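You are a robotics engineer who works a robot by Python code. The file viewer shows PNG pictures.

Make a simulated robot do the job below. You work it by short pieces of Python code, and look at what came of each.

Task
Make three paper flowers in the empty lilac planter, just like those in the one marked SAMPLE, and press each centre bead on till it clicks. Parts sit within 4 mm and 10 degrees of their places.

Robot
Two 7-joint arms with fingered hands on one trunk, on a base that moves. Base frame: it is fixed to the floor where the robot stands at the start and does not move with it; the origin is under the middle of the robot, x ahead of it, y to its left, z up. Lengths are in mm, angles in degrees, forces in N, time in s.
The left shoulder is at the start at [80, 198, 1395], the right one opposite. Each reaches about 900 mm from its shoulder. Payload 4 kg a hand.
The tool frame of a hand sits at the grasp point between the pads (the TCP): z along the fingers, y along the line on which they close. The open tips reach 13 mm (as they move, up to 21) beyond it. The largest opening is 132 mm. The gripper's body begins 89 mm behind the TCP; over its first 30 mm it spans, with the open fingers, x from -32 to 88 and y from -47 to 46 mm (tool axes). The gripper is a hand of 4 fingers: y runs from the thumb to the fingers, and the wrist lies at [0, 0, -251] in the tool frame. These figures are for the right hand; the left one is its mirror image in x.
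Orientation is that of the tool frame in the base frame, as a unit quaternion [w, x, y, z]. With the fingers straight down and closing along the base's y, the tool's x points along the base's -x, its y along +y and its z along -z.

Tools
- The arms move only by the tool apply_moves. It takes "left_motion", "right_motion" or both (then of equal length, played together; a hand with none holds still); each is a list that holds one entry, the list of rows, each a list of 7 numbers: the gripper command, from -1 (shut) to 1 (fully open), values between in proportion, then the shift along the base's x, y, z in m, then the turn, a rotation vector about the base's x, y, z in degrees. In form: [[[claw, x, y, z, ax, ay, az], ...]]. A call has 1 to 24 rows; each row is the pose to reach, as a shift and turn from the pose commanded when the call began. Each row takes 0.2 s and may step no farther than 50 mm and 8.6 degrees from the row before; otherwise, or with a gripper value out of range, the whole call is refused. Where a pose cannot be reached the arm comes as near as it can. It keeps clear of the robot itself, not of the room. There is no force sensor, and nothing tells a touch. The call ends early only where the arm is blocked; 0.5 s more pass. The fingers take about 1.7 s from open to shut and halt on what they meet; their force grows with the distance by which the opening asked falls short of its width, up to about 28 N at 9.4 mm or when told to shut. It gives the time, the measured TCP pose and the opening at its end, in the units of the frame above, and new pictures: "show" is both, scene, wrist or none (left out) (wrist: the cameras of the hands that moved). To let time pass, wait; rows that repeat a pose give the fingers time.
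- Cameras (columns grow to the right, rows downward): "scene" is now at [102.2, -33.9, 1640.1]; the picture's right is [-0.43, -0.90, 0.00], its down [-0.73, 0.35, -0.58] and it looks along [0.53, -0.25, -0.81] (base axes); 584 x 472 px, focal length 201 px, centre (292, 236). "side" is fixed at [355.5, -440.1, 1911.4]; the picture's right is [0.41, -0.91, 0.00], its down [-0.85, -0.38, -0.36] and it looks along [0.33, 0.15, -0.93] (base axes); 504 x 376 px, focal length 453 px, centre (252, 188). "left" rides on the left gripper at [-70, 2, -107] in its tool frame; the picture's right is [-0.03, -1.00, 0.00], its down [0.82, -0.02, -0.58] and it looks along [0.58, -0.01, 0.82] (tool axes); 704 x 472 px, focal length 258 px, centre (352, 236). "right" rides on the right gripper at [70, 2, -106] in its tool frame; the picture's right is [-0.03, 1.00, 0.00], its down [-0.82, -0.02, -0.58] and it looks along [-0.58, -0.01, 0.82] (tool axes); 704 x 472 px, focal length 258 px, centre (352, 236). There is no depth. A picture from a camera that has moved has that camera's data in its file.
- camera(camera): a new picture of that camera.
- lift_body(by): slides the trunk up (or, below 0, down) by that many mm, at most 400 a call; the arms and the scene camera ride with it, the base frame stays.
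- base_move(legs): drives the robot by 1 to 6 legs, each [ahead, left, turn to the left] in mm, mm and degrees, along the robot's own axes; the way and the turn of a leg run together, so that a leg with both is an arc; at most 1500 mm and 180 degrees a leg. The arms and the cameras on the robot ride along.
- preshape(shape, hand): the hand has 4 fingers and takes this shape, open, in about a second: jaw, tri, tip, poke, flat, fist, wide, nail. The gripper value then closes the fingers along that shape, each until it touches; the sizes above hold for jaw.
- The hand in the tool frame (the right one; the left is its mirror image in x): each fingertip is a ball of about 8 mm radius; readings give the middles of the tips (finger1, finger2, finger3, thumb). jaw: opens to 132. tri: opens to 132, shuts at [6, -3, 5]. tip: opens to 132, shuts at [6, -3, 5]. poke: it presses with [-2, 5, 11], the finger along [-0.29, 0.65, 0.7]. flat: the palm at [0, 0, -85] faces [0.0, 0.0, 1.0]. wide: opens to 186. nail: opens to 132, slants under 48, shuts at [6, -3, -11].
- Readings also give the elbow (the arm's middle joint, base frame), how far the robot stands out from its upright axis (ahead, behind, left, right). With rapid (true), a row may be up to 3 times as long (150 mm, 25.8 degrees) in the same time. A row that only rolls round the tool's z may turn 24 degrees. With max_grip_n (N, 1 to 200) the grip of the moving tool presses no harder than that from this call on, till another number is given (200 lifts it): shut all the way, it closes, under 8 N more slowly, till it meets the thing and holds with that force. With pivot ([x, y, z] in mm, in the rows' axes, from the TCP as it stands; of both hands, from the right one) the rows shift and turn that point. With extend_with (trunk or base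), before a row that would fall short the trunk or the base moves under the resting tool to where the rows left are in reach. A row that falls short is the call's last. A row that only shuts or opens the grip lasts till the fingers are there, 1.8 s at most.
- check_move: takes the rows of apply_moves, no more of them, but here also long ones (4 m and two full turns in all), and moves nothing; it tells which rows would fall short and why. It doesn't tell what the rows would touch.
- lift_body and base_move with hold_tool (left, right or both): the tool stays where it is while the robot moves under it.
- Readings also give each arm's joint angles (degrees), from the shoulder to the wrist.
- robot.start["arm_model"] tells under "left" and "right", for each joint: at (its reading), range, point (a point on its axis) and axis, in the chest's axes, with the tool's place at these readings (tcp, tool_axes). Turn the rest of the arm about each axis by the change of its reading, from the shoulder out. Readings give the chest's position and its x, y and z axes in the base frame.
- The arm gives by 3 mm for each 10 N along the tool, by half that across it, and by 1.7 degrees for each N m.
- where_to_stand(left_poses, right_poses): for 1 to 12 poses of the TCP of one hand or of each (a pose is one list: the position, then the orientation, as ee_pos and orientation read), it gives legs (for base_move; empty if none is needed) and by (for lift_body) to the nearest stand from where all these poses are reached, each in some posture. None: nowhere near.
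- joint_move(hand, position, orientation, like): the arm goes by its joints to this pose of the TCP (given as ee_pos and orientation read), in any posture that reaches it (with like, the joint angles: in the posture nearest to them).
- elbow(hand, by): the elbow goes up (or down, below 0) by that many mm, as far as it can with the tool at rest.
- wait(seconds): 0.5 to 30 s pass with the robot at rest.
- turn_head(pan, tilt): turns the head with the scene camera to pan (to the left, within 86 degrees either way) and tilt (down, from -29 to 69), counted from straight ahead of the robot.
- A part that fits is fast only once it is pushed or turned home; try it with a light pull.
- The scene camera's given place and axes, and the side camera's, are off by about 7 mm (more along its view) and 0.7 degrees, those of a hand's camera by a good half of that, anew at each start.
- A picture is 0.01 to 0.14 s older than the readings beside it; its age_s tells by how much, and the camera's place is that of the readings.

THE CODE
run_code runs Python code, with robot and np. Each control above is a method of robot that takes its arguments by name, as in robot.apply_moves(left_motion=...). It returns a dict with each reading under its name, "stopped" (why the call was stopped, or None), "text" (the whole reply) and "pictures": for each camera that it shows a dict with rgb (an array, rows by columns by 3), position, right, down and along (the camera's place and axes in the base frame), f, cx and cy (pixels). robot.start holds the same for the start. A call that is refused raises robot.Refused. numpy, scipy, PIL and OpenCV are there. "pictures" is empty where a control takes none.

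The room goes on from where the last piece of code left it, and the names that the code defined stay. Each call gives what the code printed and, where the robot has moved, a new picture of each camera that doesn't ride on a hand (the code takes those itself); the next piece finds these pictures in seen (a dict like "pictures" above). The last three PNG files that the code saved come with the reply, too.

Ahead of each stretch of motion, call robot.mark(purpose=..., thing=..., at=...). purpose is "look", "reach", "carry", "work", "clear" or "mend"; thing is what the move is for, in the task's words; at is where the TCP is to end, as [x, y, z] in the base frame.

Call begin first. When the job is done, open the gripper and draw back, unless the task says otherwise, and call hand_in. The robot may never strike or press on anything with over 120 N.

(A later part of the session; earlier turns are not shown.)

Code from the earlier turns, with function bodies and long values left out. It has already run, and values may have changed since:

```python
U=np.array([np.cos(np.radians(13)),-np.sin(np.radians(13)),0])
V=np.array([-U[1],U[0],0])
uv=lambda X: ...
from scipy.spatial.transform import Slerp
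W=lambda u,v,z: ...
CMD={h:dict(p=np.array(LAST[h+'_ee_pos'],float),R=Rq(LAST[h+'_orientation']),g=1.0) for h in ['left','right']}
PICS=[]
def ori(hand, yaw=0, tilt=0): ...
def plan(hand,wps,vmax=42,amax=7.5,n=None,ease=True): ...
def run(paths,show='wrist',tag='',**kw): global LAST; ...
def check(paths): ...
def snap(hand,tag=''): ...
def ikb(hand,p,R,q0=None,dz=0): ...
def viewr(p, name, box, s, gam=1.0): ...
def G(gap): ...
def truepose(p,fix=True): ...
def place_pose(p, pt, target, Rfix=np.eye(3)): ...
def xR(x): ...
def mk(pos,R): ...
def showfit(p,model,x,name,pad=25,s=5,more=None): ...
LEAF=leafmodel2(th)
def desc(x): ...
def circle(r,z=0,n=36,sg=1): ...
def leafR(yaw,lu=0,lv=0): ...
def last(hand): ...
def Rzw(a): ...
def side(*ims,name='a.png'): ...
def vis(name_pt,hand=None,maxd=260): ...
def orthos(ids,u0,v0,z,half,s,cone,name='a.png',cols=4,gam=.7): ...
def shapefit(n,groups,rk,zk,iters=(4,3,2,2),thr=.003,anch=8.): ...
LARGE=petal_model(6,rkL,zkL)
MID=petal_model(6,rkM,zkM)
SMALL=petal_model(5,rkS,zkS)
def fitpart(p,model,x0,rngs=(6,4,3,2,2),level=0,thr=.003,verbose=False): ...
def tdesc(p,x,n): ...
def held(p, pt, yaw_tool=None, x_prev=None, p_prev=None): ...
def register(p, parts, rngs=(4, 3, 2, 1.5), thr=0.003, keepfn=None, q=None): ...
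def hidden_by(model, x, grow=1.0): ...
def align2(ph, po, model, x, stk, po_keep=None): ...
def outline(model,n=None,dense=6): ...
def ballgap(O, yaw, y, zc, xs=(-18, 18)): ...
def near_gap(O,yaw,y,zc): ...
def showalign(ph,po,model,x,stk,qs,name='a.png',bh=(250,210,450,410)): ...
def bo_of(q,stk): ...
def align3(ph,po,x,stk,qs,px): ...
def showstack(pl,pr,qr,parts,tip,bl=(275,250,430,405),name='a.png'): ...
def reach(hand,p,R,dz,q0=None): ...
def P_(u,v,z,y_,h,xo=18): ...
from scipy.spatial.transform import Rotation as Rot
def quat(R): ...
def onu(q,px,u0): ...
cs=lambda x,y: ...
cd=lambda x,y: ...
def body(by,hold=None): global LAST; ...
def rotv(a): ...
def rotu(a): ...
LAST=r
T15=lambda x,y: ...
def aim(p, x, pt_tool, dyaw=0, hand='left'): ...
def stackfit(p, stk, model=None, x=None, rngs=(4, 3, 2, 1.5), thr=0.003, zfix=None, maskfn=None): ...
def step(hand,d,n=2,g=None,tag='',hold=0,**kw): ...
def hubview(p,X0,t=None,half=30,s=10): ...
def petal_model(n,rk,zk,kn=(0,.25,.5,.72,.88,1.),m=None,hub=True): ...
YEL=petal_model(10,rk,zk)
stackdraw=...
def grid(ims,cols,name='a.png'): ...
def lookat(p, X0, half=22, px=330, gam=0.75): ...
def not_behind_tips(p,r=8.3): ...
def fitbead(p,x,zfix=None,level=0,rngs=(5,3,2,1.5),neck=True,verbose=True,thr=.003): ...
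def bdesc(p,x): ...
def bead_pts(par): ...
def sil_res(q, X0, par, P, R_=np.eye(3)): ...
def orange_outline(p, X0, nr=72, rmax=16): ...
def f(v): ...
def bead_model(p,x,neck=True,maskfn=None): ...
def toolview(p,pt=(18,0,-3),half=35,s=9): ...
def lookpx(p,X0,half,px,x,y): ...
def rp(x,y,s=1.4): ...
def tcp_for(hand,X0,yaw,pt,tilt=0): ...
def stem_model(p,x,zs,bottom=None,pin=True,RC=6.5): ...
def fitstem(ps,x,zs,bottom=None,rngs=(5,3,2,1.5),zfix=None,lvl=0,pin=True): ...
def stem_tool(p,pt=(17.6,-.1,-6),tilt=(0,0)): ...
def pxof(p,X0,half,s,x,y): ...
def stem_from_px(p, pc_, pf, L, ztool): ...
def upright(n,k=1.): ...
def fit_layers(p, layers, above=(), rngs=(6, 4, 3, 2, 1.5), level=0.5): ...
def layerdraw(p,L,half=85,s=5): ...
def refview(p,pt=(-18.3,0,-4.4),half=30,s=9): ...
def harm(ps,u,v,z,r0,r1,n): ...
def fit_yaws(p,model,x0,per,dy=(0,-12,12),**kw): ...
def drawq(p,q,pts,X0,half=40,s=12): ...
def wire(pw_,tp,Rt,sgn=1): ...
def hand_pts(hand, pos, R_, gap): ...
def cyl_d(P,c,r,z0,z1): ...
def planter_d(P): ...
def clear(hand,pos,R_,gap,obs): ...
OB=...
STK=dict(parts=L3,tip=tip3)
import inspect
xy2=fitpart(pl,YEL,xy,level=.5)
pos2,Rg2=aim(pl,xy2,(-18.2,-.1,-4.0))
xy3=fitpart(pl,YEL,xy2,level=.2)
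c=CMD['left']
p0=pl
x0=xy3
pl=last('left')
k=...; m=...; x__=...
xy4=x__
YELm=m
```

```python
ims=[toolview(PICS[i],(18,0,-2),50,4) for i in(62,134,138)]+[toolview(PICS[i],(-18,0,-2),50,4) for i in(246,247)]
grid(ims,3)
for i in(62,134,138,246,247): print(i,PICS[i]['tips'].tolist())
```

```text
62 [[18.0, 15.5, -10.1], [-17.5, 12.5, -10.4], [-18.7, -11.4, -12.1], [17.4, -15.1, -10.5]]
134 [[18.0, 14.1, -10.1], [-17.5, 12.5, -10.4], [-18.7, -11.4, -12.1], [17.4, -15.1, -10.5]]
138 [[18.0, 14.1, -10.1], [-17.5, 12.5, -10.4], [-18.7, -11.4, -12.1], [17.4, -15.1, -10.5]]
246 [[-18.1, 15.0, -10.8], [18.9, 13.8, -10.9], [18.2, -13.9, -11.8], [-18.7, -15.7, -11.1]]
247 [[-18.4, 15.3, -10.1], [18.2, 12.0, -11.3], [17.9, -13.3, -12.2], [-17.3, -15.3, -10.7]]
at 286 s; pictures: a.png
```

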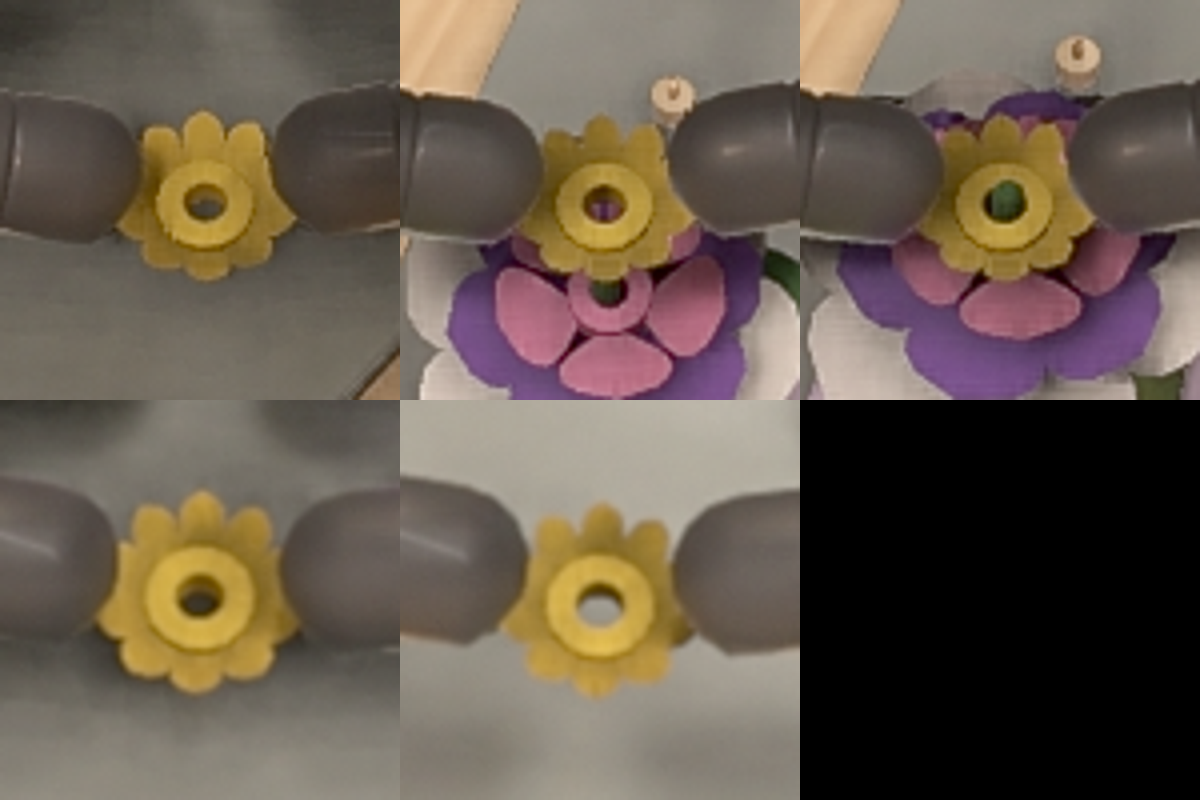

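```python
p0=pl;x0=xy4
body(72)
tp,Rt=truepose(p0)
Rwant=leafR(1.85,0,1.0);Rfix=Rwant@xR(x0).T;print(np.degrees(Rot.from_matrix(Rfix).as_rotvec()))
pos,Rg=place_pose(p0,x0[:3],STK['tip']+[0,0,13],Rfix)
path=plan('left',[(W(790,-140,1012),Rg),(pos+W(12,16,14),Rg),(pos,Rg)],vmax=38)
print(uv(pos),[uv(a[0]) for a in path])
r=check({'left':path})
```

```text
left t 287.4 uvz [855.  -50.7 947.8] err [0.8 1.5 1.1] rot [-0.02, -0.04, -0.39] gap 12.3 q [-12.9, 45.1, 17.0, 29.7, 143.3, 112.0, -75.1] chest 1395.2
right t 287.4 uvz [ 746.4 -471.6  986.5] err [ 1.4 -1.6  1.5] rot [0.09, 0.05, 0.13] gap 23.6 q [21.9, 19.0, 53.5, 27.2, 131.8, 141.5, -111.0] chest 1395.2
trunk moved 71.5 None
[-1.8  1.6 -1. ]
[ 647.2 -314.   991.3] [array([844.4, -66.4, 962.2]), array([827.1, -90.5, 986.7]), array([ 808.9, -115.2, 1005. ]), array([ 789.5, -140.6, 1012. ]), array([ 768.2, -167.3, 1011.9]), array([ 745. , -195.2, 1011.4]), array([ 720.8, -223.5, 1010.6]), array([ 697. , -251.6, 1009.2]), array([ 674.6, -278.6, 1007.3]), array([ 654.8, -303.7, 1002.4]), array([ 647.2, -314. ,  991.3])]
11 rows: every row is in reach
left fingertips at the last pose, as now bent (base frame): [[570.0, -429.0, 1003.0], [539.0, -446.0, 1005.0], [550.0, -469.0, 1007.0], [583.0, -456.0, 1004.0]]
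at 287 s; pictures: scene, side
```

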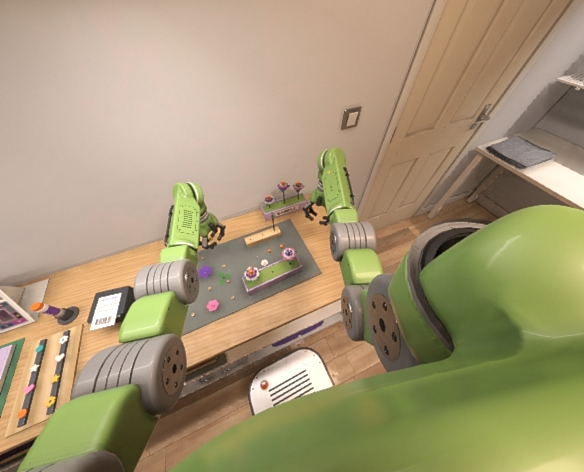

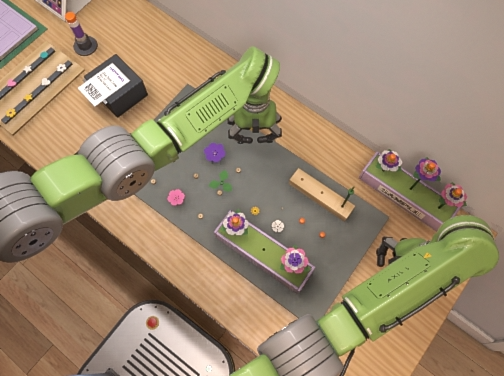

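```python
r=run({'left':path},tag='y1 hover3')
pl=last('left');pr=snap('right','y1 hover3')
xy5=fitpart(pl,YELm,held(pl,None,x_prev=x0,p_prev=p0),level=.2,rngs=(4,3,2,1.5));print(tdesc(pl,xy5,10),LAST['left_fingertips'])
t=stackfit(pl,STK,YEL,xy5,maskfn=None)
side(stackdraw(pl,STK,t,(YEL,xy5),75,5),lookat(pr,STK['tip']+[0,0,5],35,750))
```

```text
left t 290.2 uvz [ 646.2 -314.7  994.6] err [-1.  -0.7  3.3] rot [-0.03, 0.08, -0.29] gap 12.3 q [-45.9, 24.2, 36.8, 46.2, 131.6, 135.7, -56.7] chest 1394.4
tool [-18.2, -0.1, -1.1] tilt x,y [-0.2, 0.9] petal from tool x 0.0 | hub [ 662.  -304.1  994.7] lean u,v [1.1, 2.8] yaw 2.0 [[-18.4, 15.3, -10.1], [18.2, 12.0, -11.3], [17.9, -13.3, -12.2], [-17.3, -15.3, -10.7]]
  stack left tip [660.54, -302.78, 978.96] inl 241 / 339 tip-hub [-1.43, 1.36, -15.73]
at 290 s; pictures: scene, side, a.png
```

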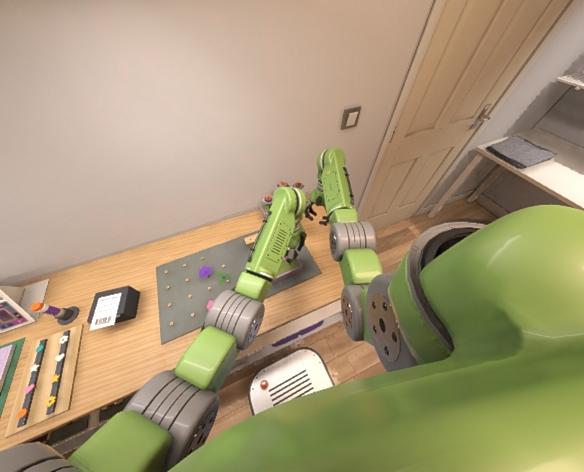

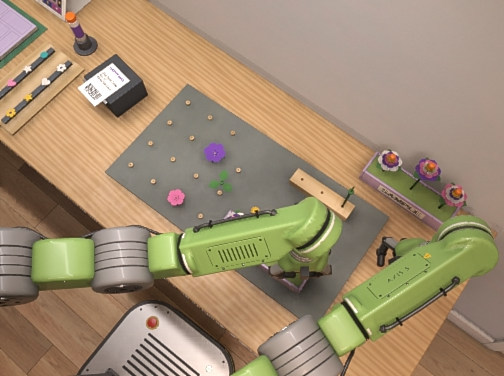

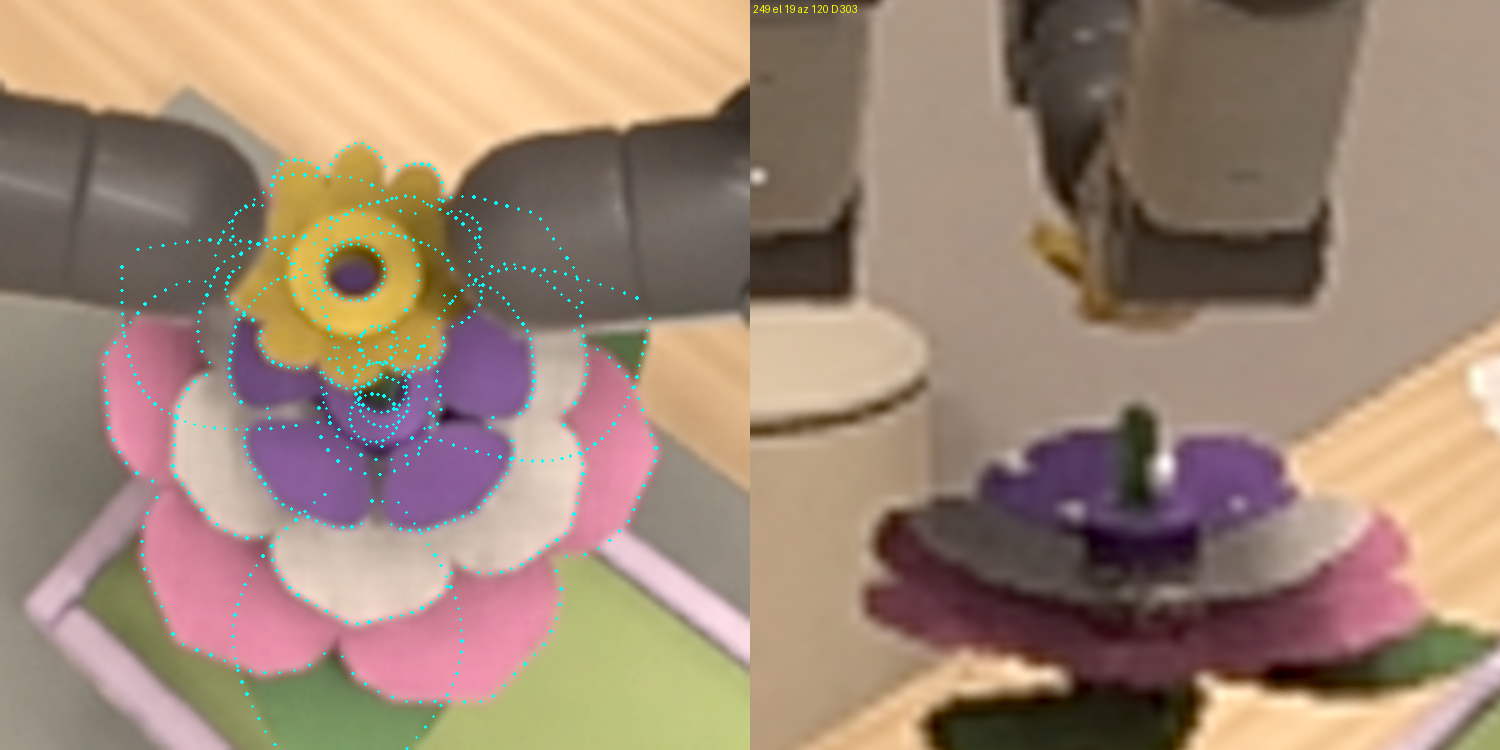

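```python
p0=pl;x0=xy5;d=t-xy5[:3];d[2]=-8.5
r=step('left',d,n=2,tag='y1 over')
pl=last('left');pr=snap('right','y1 over')
xy6=fitpart(pl,YELm,held(pl,None,x_prev=x0,p_prev=p0),level=.2,rngs=(4,3,2,1.5));print(tdesc(pl,xy6,10),LAST['left_fingertips'])
t=stackfit(pl,STK,YEL,xy6,maskfn=None)
side(hubview(pl,xy6[:3],t,35,10),lookat(pr,STK['tip']+[0,0,5],30,700))
```

```text
left t 291.2 uvz [ 646.  -311.9  986.1] err [0.3 0.7 3.3] rot [-0.03, 0.08, -0.29] gap 12.3 q [-45.8, 23.2, 36.4, 47.1, 132.4, 134.7, -56.1] chest 1394.4
tool [-18.7, -0.0, -2.3] tilt x,y [-0.3, 0.5] petal from tool x -0.1 | hub [ 659.2 -300.6  987. ] lean u,v [1.3, 2.7] yaw 2.1 [[-18.4, 15.3, -10.1], [18.2, 12.0, -11.3], [17.9, -13.3, -12.2], [-17.3, -15.3, -10.7]]
  stack left tip [659.74, -302.22, 978.19] inl 209 / 344 tip-hub [0.56, -1.63, -8.86]
at 291 s; pictures: scene, side, a.png
```

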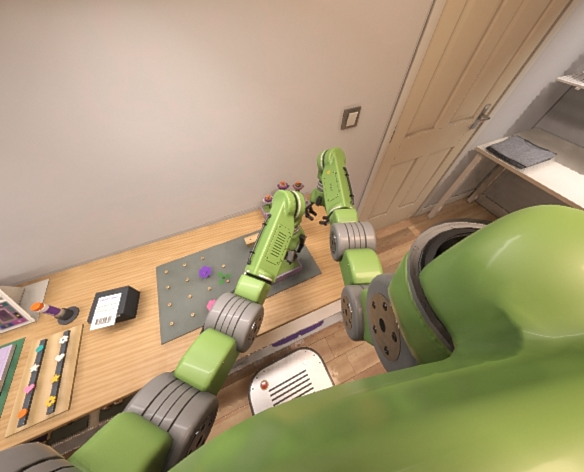

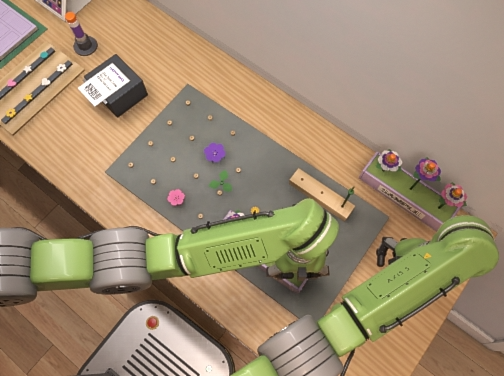

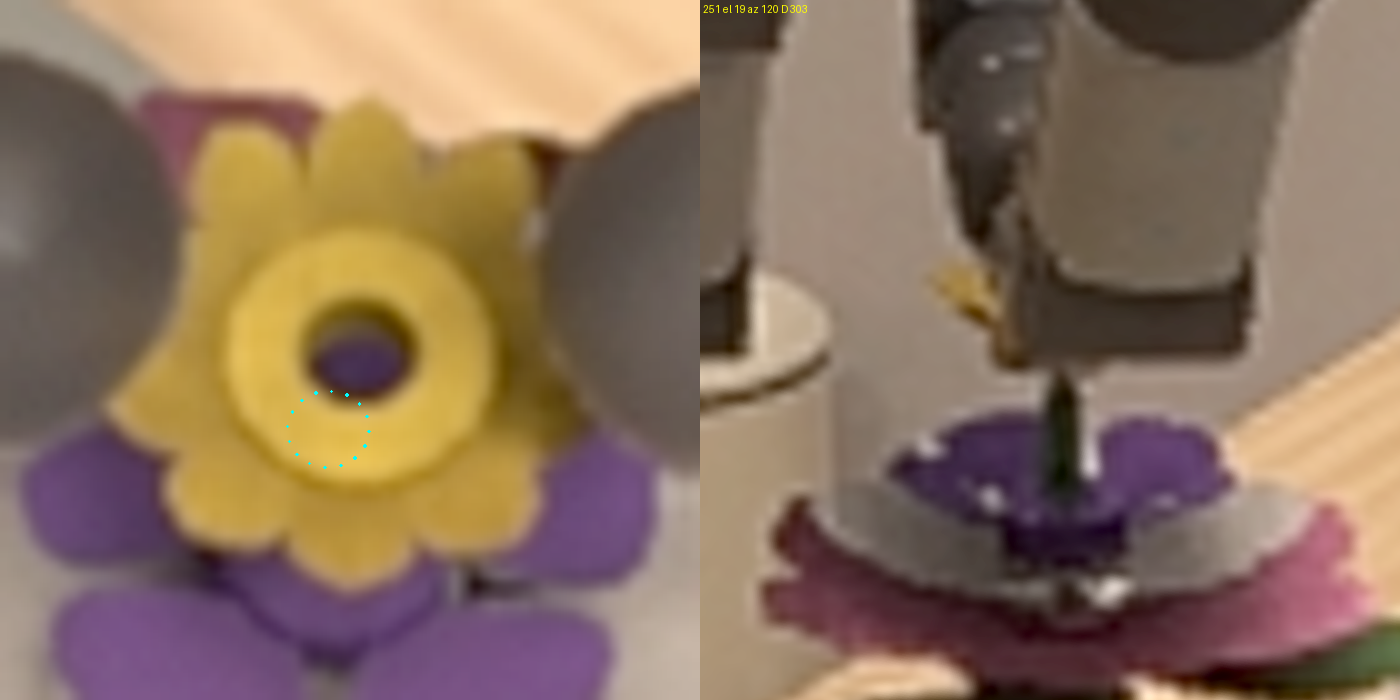

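```python
p0=pl;x0=xy6
r=step('left',W(.4,-1.2,-2.8),n=1,tag='y1 over2')
pl=last('left');pr=snap('right','y1 over2')
xy7=fitpart(pl,YELm,held(pl,None,x_prev=x0,p_prev=p0),level=.2,rngs=(4,3,2,1.5));print(tdesc(pl,xy7,10),LAST['left_fingertips'])
t=stackfit(pl,STK,YEL,xy7,maskfn=None)
side(hubview(pl,xy7[:3],t,35,10),lookat(pr,STK['tip']+[0,0,5],30,700))
```

```text
left t 291.7 uvz [ 645.3 -313.1  983.9] err [-0.9  0.7  3.9] rot [-0.03, 0.08, -0.29] gap 12.3 q [-45.9, 23.6, 35.6, 47.0, 132.9, 134.0, -55.5] chest 1394.4
tool [-18.9, -0.0, -2.9] tilt x,y [-0.4, 0.1] petal from tool x -0.1 | hub [ 659.3 -301.1  985.2] lean u,v [1.8, 2.3] yaw 2.1 [[-18.4, 15.3, -10.1], [18.2, 12.0, -11.3], [17.9, -13.3, -12.2], [-17.3, -15.3, -10.7]]
  stack left tip [658.73, -302.05, 978.42] inl 208 / 346 tip-hub [-0.55, -0.95, -6.81]
at 292 s; pictures: scene, side, a.png
```

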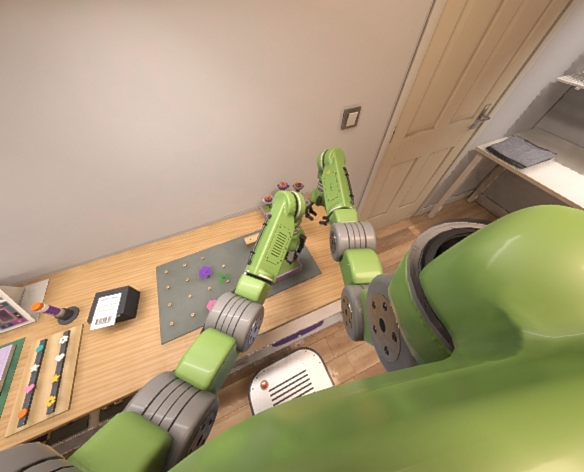

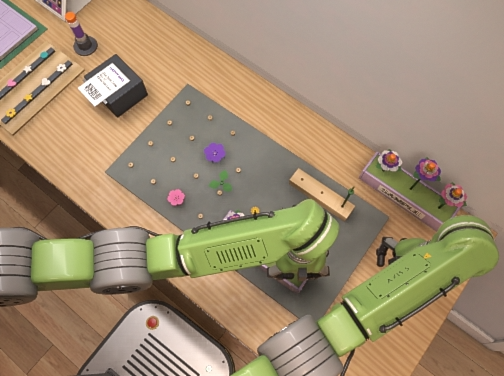

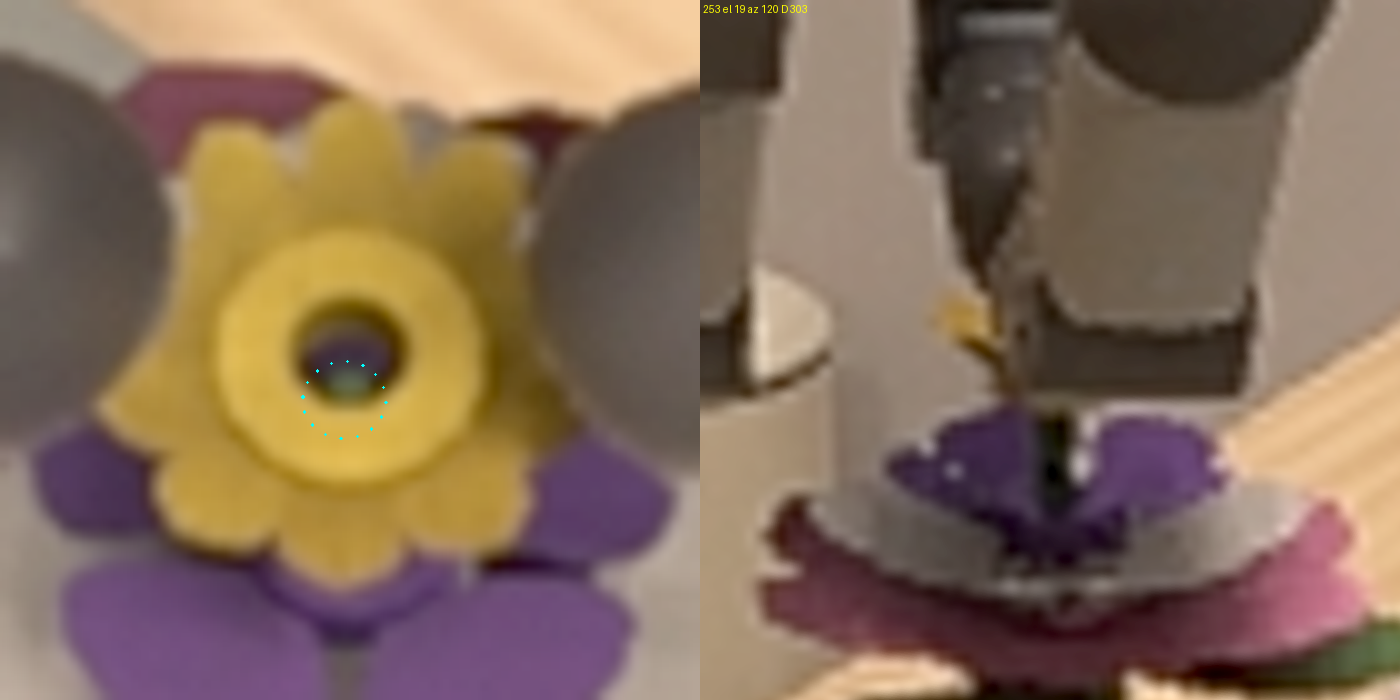

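```python
p0=pl;x0=xy7;c=CMD['left']
r=run({'left':[(c['p']+W(-.3,-.4,-3),c['R'],c['g']),(c['p']+W(-.3,-.5,-6.5),c['R'],c['g']),(c['p']+W(-.3,-.6,-9.5),c['R'],c['g'])]},tag='y1 enter')
pl=last('left');pr=snap('right','y1 enter')
xy8=fitpart(pl,YELm,held(pl,None,x_prev=x0,p_prev=p0),level=.2,rngs=(4,3,2,1.5));print(tdesc(pl,xy8,10),LAST['left_fingertips'])
t=stackfit(pl,STK,YEL,xy8,maskfn=None)
side(hubview(pl,xy8[:3],t,45,8),lookat(pr,STK['tip']+[0,0,0],30,700))
```

```text
left t 293.2 uvz [ 645.5 -313.5  973.9] err [-0.4  0.9  3.4] rot [-0.02, 0.08, -0.17] gap 12.4 q [-45.9, 23.8, 34.0, 47.3, 134.2, 131.8, -54.2] chest 1394.4
tool [-18.5, 0.0, -2.3] tilt x,y [-0.4, 0.3] petal from tool x -0.1 | hub [ 660.5 -302.4  974.9] lean u,v [1.4, 2.5] yaw 2.1 [[-18.3, 15.3, -10.7], [18.2, 12.0, -11.3], [17.9, -13.3, -12.2], [-17.3, -15.3, -10.7]]
  stack left tip [660.27, -302.75, 978.93] inl 209 / 377 tip-hub [-0.23, -0.31, 3.99]
at 293 s; pictures: scene, side, a.png
```

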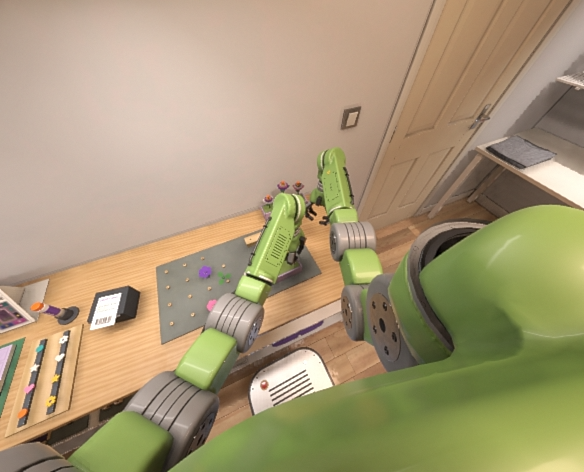

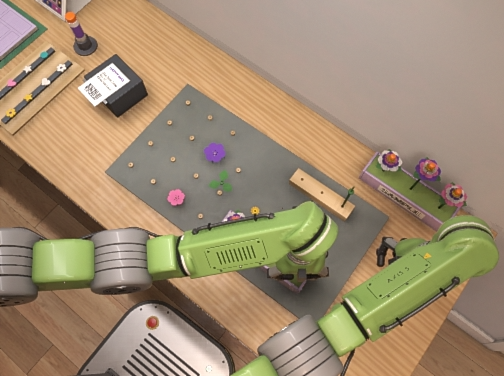

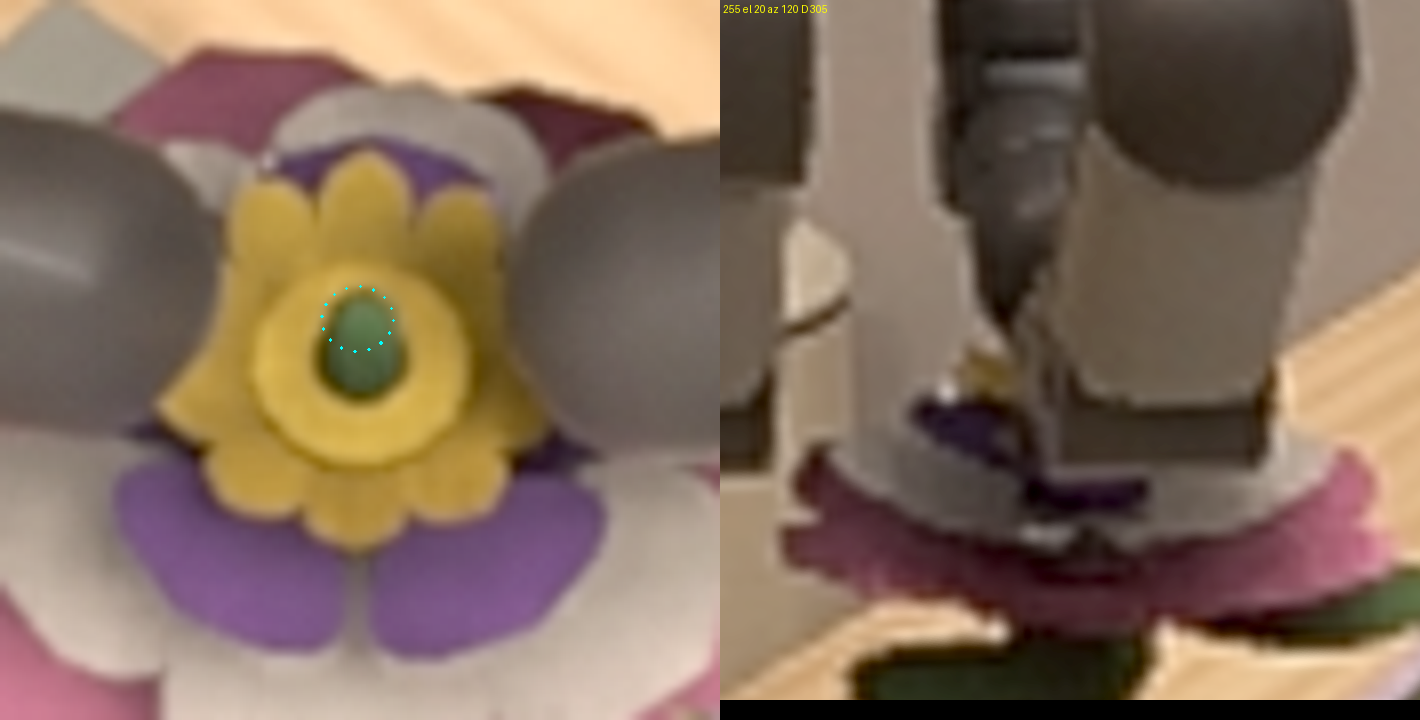

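```python
c=CMD['left'];robot.mark(purpose='clear',thing='yellow ring for the medium flower',at=(c['p']+[0,0,24]).tolist())
r=run({'left':[(c['p']+[0,0,.7],c['R'],G(21)),(c['p']+[0,0,1.5],c['R'],G(25)),(c['p']+[0,0,3],c['R'],G(25)),(c['p']+[0,0,10],c['R'],G(25)),(c['p']+[0,0,24],c['R'],G(25))]},tag='y1 released',max_grip_n=200)
pl=last('left');pr=snap('right','y1 released')
L=fit_layers(pl,[(YEL,mk(STK['tip']-[0,0,5.7],leafR(2,0,1.5)))]+STK['parts'])
side(layerdraw(pl,L,75,5),lookat(pr,STK['tip']+[0,0,-8],35,750))
```

```text
left t 295.7 uvz [ 647.3 -314.6  996.6] err [ 1.4 -0.1  2.1] rot [-0.14, 0.06, -0.17] gap 24.3 q [-45.9, 23.5, 37.7, 46.6, 131.1, 136.5, -57.3] chest 1394.4
   100 hub [ 659.8 -302.9  974.1] lean u,v [0.5, 1.9] yaw 2.3
   104 hub [ 659.5 -302.9  967.4] lean u,v [0.0, 1.8] yaw 145.5
   118 hub [ 659.4 -302.9  963.8] lean u,v [-0.1, 1.9] yaw 31.8
   98 hub [ 660.1 -303.6  959.2] lean u,v [-0.9, 1.6] yaw 0.2
   28 hub [ 662.6 -303.5  958.3] lean u,v [-0.9, 0.2] yaw 33.1
at 296 s; pictures: scene, side, a.png
```

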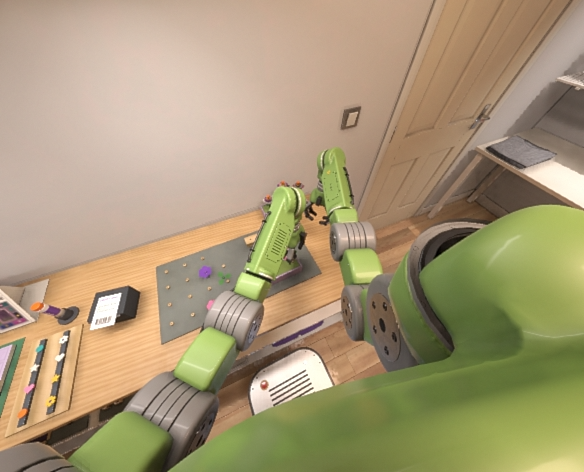

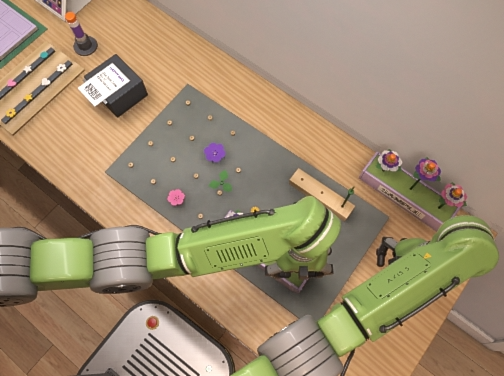

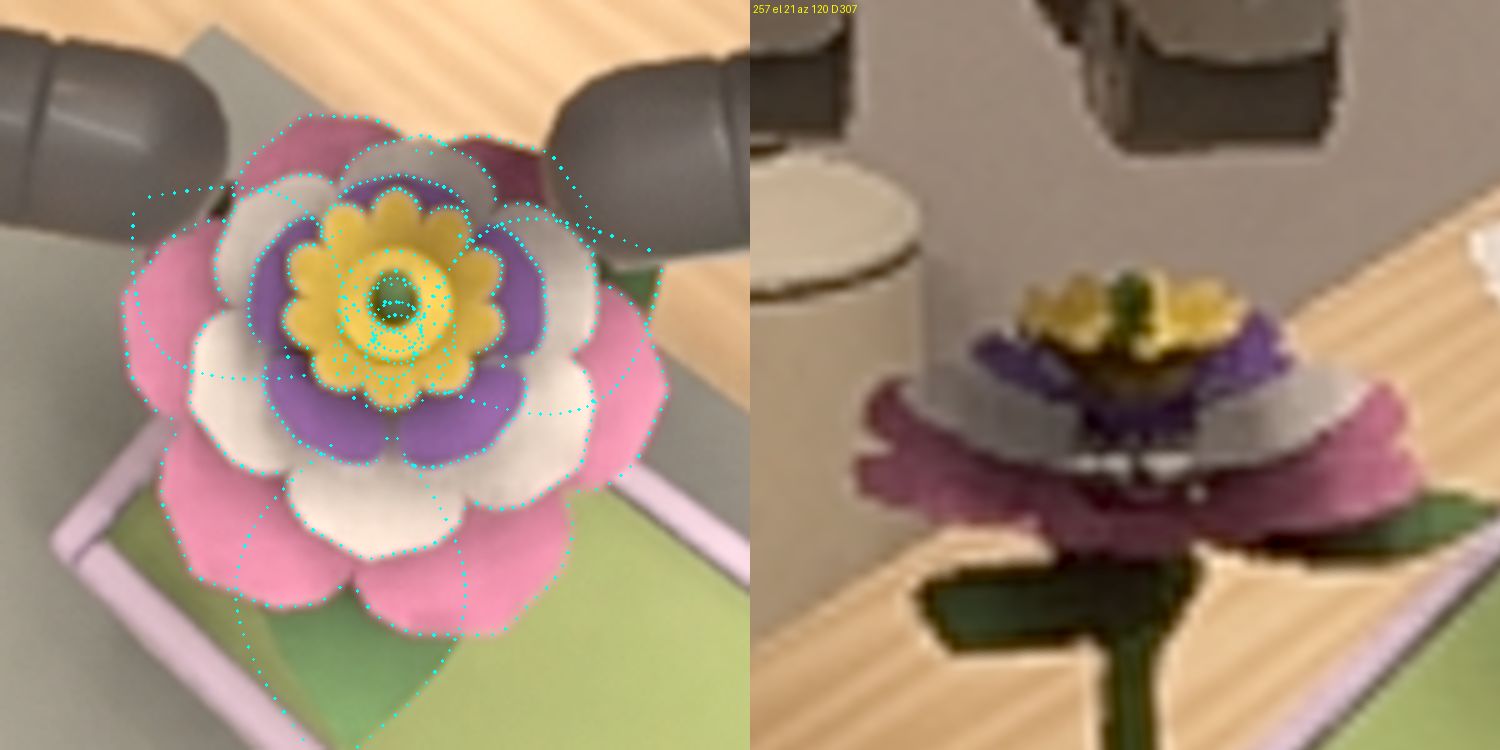

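```python
tY=stackfit(pl,STK,None,None)
xs=L[0][1].copy();print(desc(xs))
STK=dict(parts=[(YEL,mk(STK['tip']-W(0,.2,5.7),xR(xs)))]+[(m,mk(x[:3],xR(l[1]))) for (m,x),l in zip(STK['parts'],L[1:])],tip=STK['tip'])
t=stackfit(pl,STK)
def yawof(h,R):
    a=R[:,0]*(-1 if h=='right' else 1);return np.degrees(np.arctan2(a@V,a@U))%360
for p in PICS:
    if p['tag'].startswith('b1') or 'bead' in p['tag']: print(p['i'],p['hand'],p['tag'],uv(p['tp']),round(yawof(p['hand'],p['tR']),1),round(np.degrees(np.arccos(-p['tR'][2,2])),1))
print({k:(np.round(v[0],1) if hasattr(v[0],'__len__') else v[0],)+tuple(v[1:]) for k,v in OB.items()})
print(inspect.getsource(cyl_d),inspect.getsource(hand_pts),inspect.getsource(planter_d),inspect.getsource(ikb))
```

```text
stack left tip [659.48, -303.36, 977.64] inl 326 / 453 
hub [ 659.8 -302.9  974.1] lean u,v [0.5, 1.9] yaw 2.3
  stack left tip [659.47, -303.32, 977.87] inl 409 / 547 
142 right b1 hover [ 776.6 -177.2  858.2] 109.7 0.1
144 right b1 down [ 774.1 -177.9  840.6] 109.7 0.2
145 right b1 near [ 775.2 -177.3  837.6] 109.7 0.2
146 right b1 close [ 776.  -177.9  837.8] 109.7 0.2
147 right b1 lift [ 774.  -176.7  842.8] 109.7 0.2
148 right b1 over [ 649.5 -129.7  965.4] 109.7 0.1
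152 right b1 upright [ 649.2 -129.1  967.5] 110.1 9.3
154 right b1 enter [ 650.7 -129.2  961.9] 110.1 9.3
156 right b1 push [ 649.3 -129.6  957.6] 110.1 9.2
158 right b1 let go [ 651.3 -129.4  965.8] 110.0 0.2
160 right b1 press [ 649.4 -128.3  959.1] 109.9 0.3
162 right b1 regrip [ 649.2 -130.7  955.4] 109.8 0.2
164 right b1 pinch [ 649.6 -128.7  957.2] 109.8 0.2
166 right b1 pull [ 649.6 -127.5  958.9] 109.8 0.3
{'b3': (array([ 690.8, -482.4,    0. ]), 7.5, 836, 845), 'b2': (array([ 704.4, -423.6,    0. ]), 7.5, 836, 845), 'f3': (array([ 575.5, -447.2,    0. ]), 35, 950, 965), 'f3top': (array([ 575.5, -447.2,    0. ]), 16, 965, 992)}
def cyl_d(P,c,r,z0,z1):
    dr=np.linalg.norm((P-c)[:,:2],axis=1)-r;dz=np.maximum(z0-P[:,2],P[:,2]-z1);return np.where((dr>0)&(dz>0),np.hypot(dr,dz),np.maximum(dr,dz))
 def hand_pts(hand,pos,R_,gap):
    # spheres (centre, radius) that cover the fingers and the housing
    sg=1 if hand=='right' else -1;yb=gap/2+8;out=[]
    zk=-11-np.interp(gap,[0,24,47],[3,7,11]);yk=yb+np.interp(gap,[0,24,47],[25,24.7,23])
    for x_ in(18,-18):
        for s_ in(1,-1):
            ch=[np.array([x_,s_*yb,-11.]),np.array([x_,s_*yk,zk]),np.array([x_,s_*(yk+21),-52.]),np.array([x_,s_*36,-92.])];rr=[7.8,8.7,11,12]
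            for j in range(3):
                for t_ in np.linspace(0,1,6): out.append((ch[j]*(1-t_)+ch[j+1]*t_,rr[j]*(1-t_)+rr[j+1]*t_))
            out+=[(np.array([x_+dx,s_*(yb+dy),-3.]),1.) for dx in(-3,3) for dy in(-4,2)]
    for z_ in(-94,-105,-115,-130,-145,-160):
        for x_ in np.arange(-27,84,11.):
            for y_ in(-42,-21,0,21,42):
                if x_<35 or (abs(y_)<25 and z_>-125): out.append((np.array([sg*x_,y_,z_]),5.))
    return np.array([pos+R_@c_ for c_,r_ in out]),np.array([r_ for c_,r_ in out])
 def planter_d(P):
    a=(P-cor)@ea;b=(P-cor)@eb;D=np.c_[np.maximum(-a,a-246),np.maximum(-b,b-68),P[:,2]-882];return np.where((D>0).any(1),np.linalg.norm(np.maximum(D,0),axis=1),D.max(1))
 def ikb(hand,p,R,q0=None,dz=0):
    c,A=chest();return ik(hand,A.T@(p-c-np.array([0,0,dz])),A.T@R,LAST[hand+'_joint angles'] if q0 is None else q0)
at 296 s; pictures: none, as the robot has not moved
```

```python
B2=W(781.6,-254.3,844.5);B3=W(781.6,-314.6,844.5);T3=STK['tip']
OB={'b3':(W(781.6,-314.6,0),7.5,827,846),'f3':(W(660.6,-302,0),46,950,975),'f3top':(W(660.6,-302,0),16,965,982),'f1':(W(656.2,-145.5,0),46,920,962),'stem':(W(867,-314,0),5,850,992),'whiteS':(W(736,-213,0),16,827,838),'y2':(W(733.6,-144.5,0),11,827,835)}
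for v_ in(-140,-170,-200,-230,-260,-290,-320): OB['rack%d'%v_]=(W(867,v_,0),22,827,858)
for yaw in(90,100,110,120,130,140):
    pos,Rg=tcp_for('right',B2,yaw,(18,0,-7));cl=clear('right',pos,Rg,21,OB);print(yaw,uv(pos),[reach('right',pos,Rg,dz)[0] for dz in(0,-30,-72)],{k:v for k,v in cl.items() if v<25})
    pos,Rg=tcp_for('right',T3+[0,0,25],yaw,(18,0,-7));print('   place',reach('right',pos,Rg,0))
for i in(149,153,155,161):p=PICS[i];print(i,p['hand'],uv(p['tp']),round(yawof(p['hand'],p['tR']),1),round(np.degrees(np.arccos(-p['tR'][2,2])),1),uv(p['position']))
grid([lookat(PICS[i],W(656.2,-145.5,955),30,450) for i in(149,153,155,157,159,161)],3)
```

```text
90 [ 781.6 -236.3  837.5] [0.0, 0.0, 0.0] {'whiteS': 5.1, 'rack-200': 10.0, 'rack-230': 7.9, 'rack-260': 6.7, 'rack-290': 19.6, 'planter': 14.3}
   place (0.0, [-5.0, -18.0, 65.0, 70.0, 111.0, 158.0, -64.0])
100 [ 778.5 -236.6  837.5] [0.0, 0.0, 0.0] {'whiteS': 3.5, 'rack-200': 13.1, 'rack-230': 9.5, 'rack-260': 9.3, 'planter': 10.1}
   place (0.0, [-5.0, -20.0, 67.0, 69.0, 113.0, 156.0, -72.0])
110 [ 775.4 -237.4  837.5] [0.0, 0.0, 0.0] {'whiteS': 1.9, 'rack-200': 19.2, 'rack-230': 9.2, 'rack-260': 14.6, 'planter': 6.8}
   place (0.0, [-5.0, -22.0, 69.0, 68.0, 114.0, 155.0, -81.0])
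120 [ 772.6 -238.7  837.5] [0.0, 0.0, 0.0] {'whiteS': 3.4, 'rack-200': 19.3, 'rack-230': 12.0, 'rack-260': 21.8, 'planter': 5.5}
   place (0.0, [-5.0, -24.0, 72.0, 67.0, 116.0, 153.0, -89.0])
130 [ 770.  -240.5  837.5] [0.0, 0.0, 0.0] {'whiteS': 6.2, 'rack-200': 20.1, 'rack-230': 17.3, 'planter': 6.3}
   place (0.0, [-4.0, -26.0, 74.0, 65.0, 117.0, 151.0, -98.0])
140 [ 767.8 -242.7  837.5] [0.0, 0.0, 0.0] {'b3': 23.9, 'f3': 23.3, 'whiteS': 8.9, 'rack-200': 23.8, 'rack-230': 24.5, 'planter': 9.1}
   place (0.0, [-4.0, -27.0, 76.0, 64.0, 119.0, 149.0, -107.0])
149 left [658.   26.7 933.9] 267.7 18.2 [ 659.4  127.2 1013.2]
153 left [658.   26.5 934. ] 267.7 18.2 [ 659.4  127.  1013.3]
155 left [658.1  26.6 933.9] 267.7 18.2 [ 659.4  127.1 1013.3]
161 left [658.4  27.9 934.9] 267.7 18.3 [ 658.6  127.9 1014.2]
at 296 s; pictures: a.png
```

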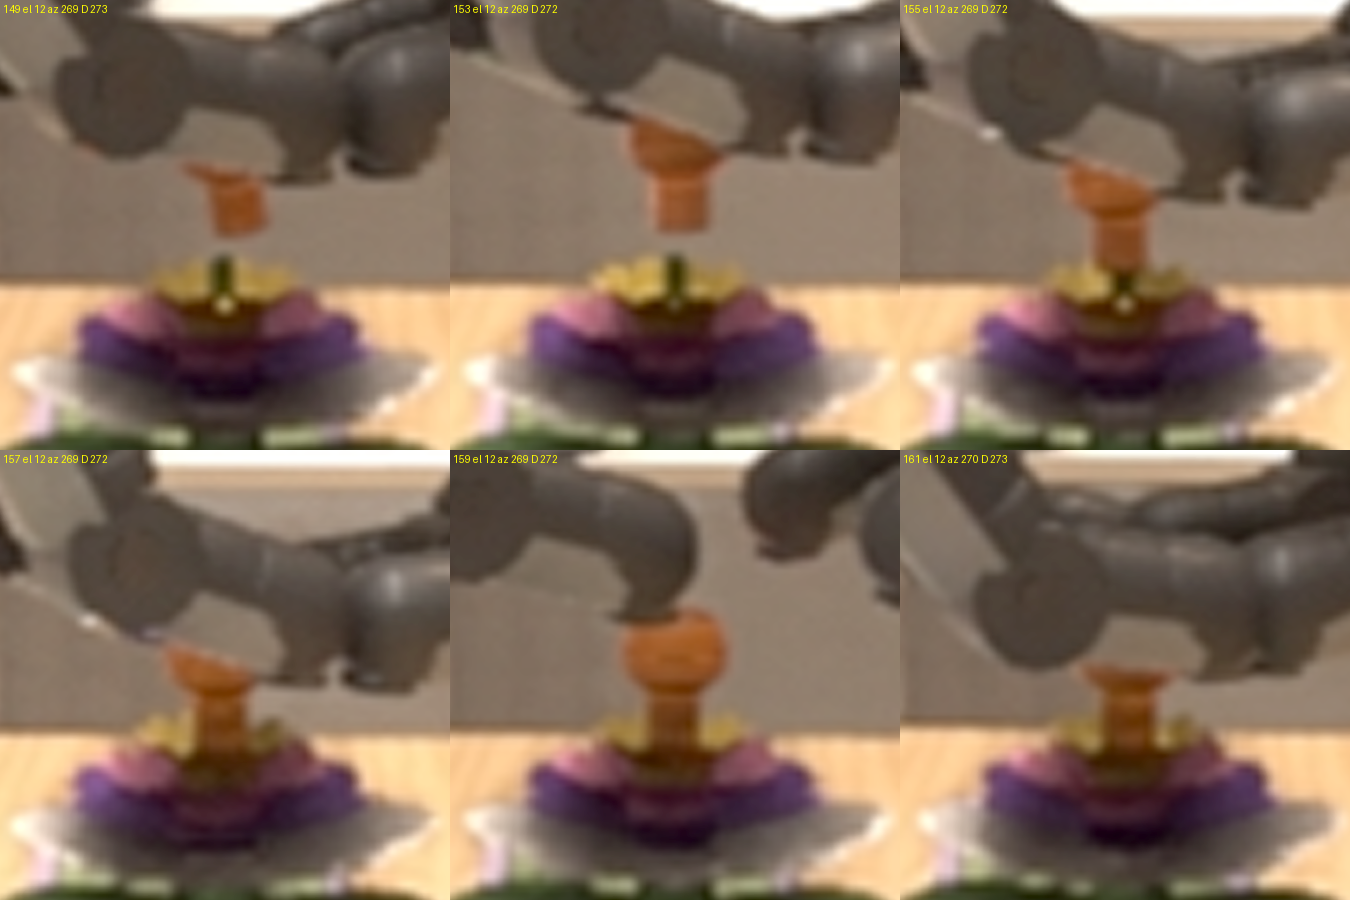

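```python
for yaw in(140,150,160,170,180,190,200,210,220,230,240,250,260,270,280):
    pos,Rg=tcp_for('left',B2,yaw,(-18,0,-7));cl=clear('left',pos,Rg,21,OB);print(yaw,uv(pos),[reach('left',pos,Rg,dz)[0] for dz in(0,-30,-72)],{k:v for k,v in cl.items() if v<20},end=' ')
    pos,Rg=tcp_for('left',T3+[0,0,25],yaw,(-18,0,-7));print('   place',reach('left',pos,Rg,0))
```

```text
140 [ 767.8 -242.7  837.5] [9.2, 0.2, 0.0] {'whiteS': 8.9, 'planter': 9.1}    place (0.0, [-45.0, 16.0, 54.0, 35.0, 132.0, 132.0, -133.0])
150 [ 766.  -245.3  837.5] [9.1, 0.1, 0.0] {'b3': 16.9, 'f3': 18.8, 'whiteS': 4.8, 'planter': 14.0}    place (0.0, [-45.0, 17.0, 52.0, 36.0, 131.0, 133.0, -124.0])
160 [ 764.7 -248.1  837.5] [9.4, 0.4, 0.0] {'b3': 10.6, 'f3': 17.5, 'whiteS': 2.3}    place (0.0, [-46.0, 17.0, 50.0, 38.0, 131.0, 133.0, -114.0])
170 [ 763.9 -251.2  837.5] [10.0, 1.0, 0.0] {'b3': 6.1, 'f3': 19.8, 'whiteS': 2.2}    place (0.0, [-46.0, 18.0, 48.0, 39.0, 130.0, 134.0, -104.0])
180 [ 763.6 -254.3  837.5] [10.9, 1.9, 0.0] {'b3': 4.4, 'whiteS': 4.6}    place (0.0, [-46.0, 19.0, 46.0, 41.0, 130.0, 135.0, -94.0])
190 [ 763.9 -257.4  837.5] [12.1, 3.1, 0.0] {'b3': 6.1, 'whiteS': 5.6}    place (0.0, [-47.0, 21.0, 44.0, 42.0, 129.0, 135.0, -85.0])
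200 [ 764.7 -260.5  837.5] [13.5, 4.5, 0.0] {'b3': 7.0, 'whiteS': 7.3}    place (0.0, [-47.0, 22.0, 42.0, 43.0, 129.0, 136.0, -75.0])
210 [ 766.  -263.3  837.5] [15.1, 6.2, 0.0] {'b3': 0.9, 'whiteS': 9.7, 'planter': 16.4}    place (0.0, [-47.0, 23.0, 39.0, 44.0, 129.0, 136.0, -65.0])
220 [ 767.8 -265.9  837.5] [16.9, 7.9, 0.0] {'b3': -0.8, 'whiteS': 8.7, 'planter': 10.7}    place (0.0, [-47.0, 25.0, 37.0, 45.0, 129.0, 136.0, -55.0])
230 [ 770.  -268.1  837.5] [18.8, 9.8, 0.0] {'b3': -0.8, 'whiteS': 8.5, 'rack-290': 16.6, 'planter': 7.1}    place (0.0, [-47.0, 26.0, 35.0, 46.0, 129.0, 137.0, -45.0])
240 [ 772.6 -269.9  837.5] [20.7, 11.7, 0.9] {'b3': 2.0, 'f3': 17.9, 'whiteS': 9.1, 'rack-260': 16.1, 'rack-290': 13.0, 'planter': 5.6}    place (0.0, [-47.0, 28.0, 33.0, 47.0, 128.0, 137.0, -35.0])
250 [ 775.4 -271.2  837.5] [22.5, 13.6, 2.7] {'b3': 5.7, 'f3': 18.0, 'whiteS': 11.5, 'rack-260': 10.3, 'rack-290': 12.3, 'planter': 6.1}    place (0.0, [-47.0, 29.0, 31.0, 48.0, 128.0, 137.0, -25.0])
260 [ 778.5 -272.   837.5] [24.3, 15.3, 4.5] {'b3': 9.6, 'stem': 15.3, 'whiteS': 16.0, 'rack-230': 18.5, 'rack-260': 7.1, 'rack-290': 12.9, 'rack-320': 16.6, 'planter': 8.6}    place (0.0, [-47.0, 30.0, 29.0, 48.0, 128.0, 137.0, -15.0])
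270 [ 781.6 -272.3  837.5] [26.0, 17.0, 6.2] {'b3': 15.4, 'stem': 15.8, 'rack-230': 12.8, 'rack-260': 6.7, 'rack-290': 6.3, 'rack-320': 15.8, 'planter': 13.2}    place (0.0, [-46.0, 31.0, 27.0, 49.0, 129.0, 137.0, -6.0])
280 [ 784.7 -272.   837.5] [27.5, 18.5, 7.7] {'b3': 9.6, 'rack-230': 9.5, 'rack-260': 7.4, 'rack-290': 3.0, 'rack-320': 18.9, 'planter': 14.9}    place (0.0, [-46.0, 33.0, 25.0, 49.0, 129.0, 137.0, 4.0])
at 296 s; pictures: none, as the robot has not moved
```

```python
from scipy.spatial import cKDTree
def flower_pts(tip,yaws=(31.85,1.85,31.85,1.85,1.85),bead=True):
    P=[]
    for m,dz,yw in zip((LEAF,LARGE,MID,SMALL,YEL),(21.7,18,13.5,9.7,5.7),yaws): P.append(m[0]@leafR(yw).T+tip-[0,0,dz])
    P.append(np.array([tip-[0,0,z] for z in np.arange(-2,100,3.)]))
    if bead: P+= [circle(7.5,z)[0]+tip for z in(3,7,11)]
    return np.vstack(P)
T1=W(656.2,-145.5,949.6)
FP={'f1':flower_pts(T1),'f3':flower_pts(T3,(33.5,.2,31.8,145.5,2.3),False)}
def clear2(hand,pos,R_,gap,obs=None,fp=None):
    o=clear(hand,pos,R_,gap,{k:v for k,v in (OB if obs is None else obs).items() if k not in('f1','f3','f3top')});P,r_=hand_pts(hand,pos,R_,gap)
    for k,v in (FP if fp is None else fp).items(): o[k]=round(float((cKDTree(v).query(P)[0]-r_).min()),1)
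    return o
def pathclear(hand,path,lim=25,start=None):
    c=CMD[hand];pp=[(c['p'],c['R'],c['g']) if start is None else start]+list(path);best={}
    for j in range(len(pp)-1):
        sl=Slerp([0,1],Rot.from_matrix([pp[j][1],pp[j+1][1]]))
        for t_ in(.25,.5,.75,1):
            o=clear2(hand,pp[j][0]*(1-t_)+pp[j+1][0]*t_,sl(t_).as_matrix(),(pp[j+1][2]+1)*66)
            for k,v in o.items():
                k='rack' if k.startswith('rack') else k
                if v<best.get(k,(1e9,))[0]: best[k]=(v,j+t_)
    print(hand,{k:v for k,v in best.items() if v[0]<lim})
def handgap(paths):
    N=max(len(p) for p in paths.values());ps={h:(paths[h]+[paths[h][-1]]*N)[:N] if h in paths else [(CMD[h]['p'],CMD[h]['R'],CMD[h]['g'])]*N for h in('left','right')};o=[]
    for a,b_ in zip(ps['left'],ps['right']):
        P,r1=hand_pts('left',a[0],a[1],(a[2]+1)*66);Q,r2=hand_pts('right',b_[0],b_[1],(b_[2]+1)*66)
        o.append(round(float((np.linalg.norm(P[:,None]-Q[None],axis=2)-r1[:,None]-r2[None]).min())))
    print('hand gap',o)
print(np.hypot(*LEAF[0][:,:2].T).max())
for yaw in(110,120,130,140):
    pos,Rg=tcp_for('right',B2,yaw,(18,0,-7))
    pR=plan('right',[(W(775,-400,975),None),(W(790,-300,925),ori('right',yaw),G(21)),(pos+W(8,-10,40),Rg),(pos+[0,0,20],Rg)],vmax=34)
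    pathclear('right',pR)
    pathclear('right',[(pos+[0,0,z],Rg,G(14)) for z in range(0,180,10)],start=(pos,Rg,G(21)))
```

```text
35.028243857019746
right {'stem': (-5.7, 5.75), 'whiteS': (21.5, 10), 'rack': (20.5, 10), 'planter': (17.7, 10), 'f3': (19.7, 7.5)}
right {'whiteS': (3.2, 0.25), 'rack': (11.8, 0.25), 'planter': (9.8, 0.25), 'f3': (23.9, 7.75)}
right {'stem': (-3.7, 5.25), 'whiteS': (21.8, 10), 'rack': (22.4, 10), 'planter': (16.0, 10), 'f3': (18.9, 7.75)}
right {'whiteS': (3.4, 0.25), 'rack': (14.3, 0.25), 'planter': (8.3, 0.25), 'f3': (24.4, 7.75)}
right {'stem': (-1.0, 5.25), 'whiteS': (22.5, 10), 'planter': (16.0, 10), 'f3': (21.7, 8)}
right {'whiteS': (5.6, 0.25), 'rack': (19.1, 0.25), 'planter': (8.8, 0.25), 'f3': (16.6, 7.75)}
right {'stem': (-0.3, 7.75), 'whiteS': (23.4, 10), 'planter': (17.8, 10)}
right {'b3': (24.0, 0.25), 'whiteS': (7.5, 0.25), 'planter': (11.3, 0.25), 'f3': (14.1, 7.5)}
at 296 s; pictures: none, as the robot has not moved
```

```python
yaw=140;pos,Rg=tcp_for('right',B2,yaw,(18,0,-7))
for u1 in(750,756,762,768):
    pR=plan('right',[(W(u1-3,-400,975),ori('right',133,6)),(W(u1,-310,940),Rg,G(21)),(pos+W(0,-6,45),Rg),(pos+[0,0,20],Rg)],vmax=34)
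    print(u1,end=' ');pathclear('right',pR)
RL=ori('left',262,25);PLV=W(690,-120,988)
pL=plan('left',[(W(660,-250,1010),ori('left',235,8)),(PLV,RL,G(20))],vmax=36)
pathclear('left',pL);print(len(pL),len(pR));handgap({'left':pL,'right':pR})
print(reach('left',PLV,RL,0))
r=check({'left':pL,'right':pR})
```

```text
750 right {'stem': (19.9, 7.75), 'whiteS': (23.4, 10), 'planter': (17.8, 10), 'f3': (6.5, 7.25)}
756 right {'stem': (18.7, 7.75), 'whiteS': (23.4, 10), 'planter': (17.8, 10), 'f3': (9.0, 7.5)}
762 right {'stem': (17.6, 7.75), 'whiteS': (23.4, 10), 'planter': (17.8, 10), 'f3': (10.9, 7.5)}
768 right {'stem': (16.3, 7.5), 'whiteS': (23.4, 10), 'planter': (17.8, 10), 'f3': (12.8, 7.5)}
left {'f3': (20.8, 0.5)}
8 10
hand gap [93, 86, 78, 71, 66, 68, 77, 70, 59, 57]
(0.0, [-12.0, 2.0, 40.0, 72.0, 151.0, 142.0, -41.0])
10 rows: every row is in reach
left fingertips at the last pose, as now bent (base frame): [[634.0, -244.0, 993.0], [622.0, -275.0, 1007.0], [660.0, -289.0, 1008.0], [672.0, -258.0, 993.0]]
right fingertips at the last pose, as now bent (base frame): [[689.0, -437.0, 871.0], [668.0, -408.0, 871.0], [700.0, -384.0, 871.0], [721.0, -413.0, 871.0]]
at 296 s; pictures: scene, side
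```

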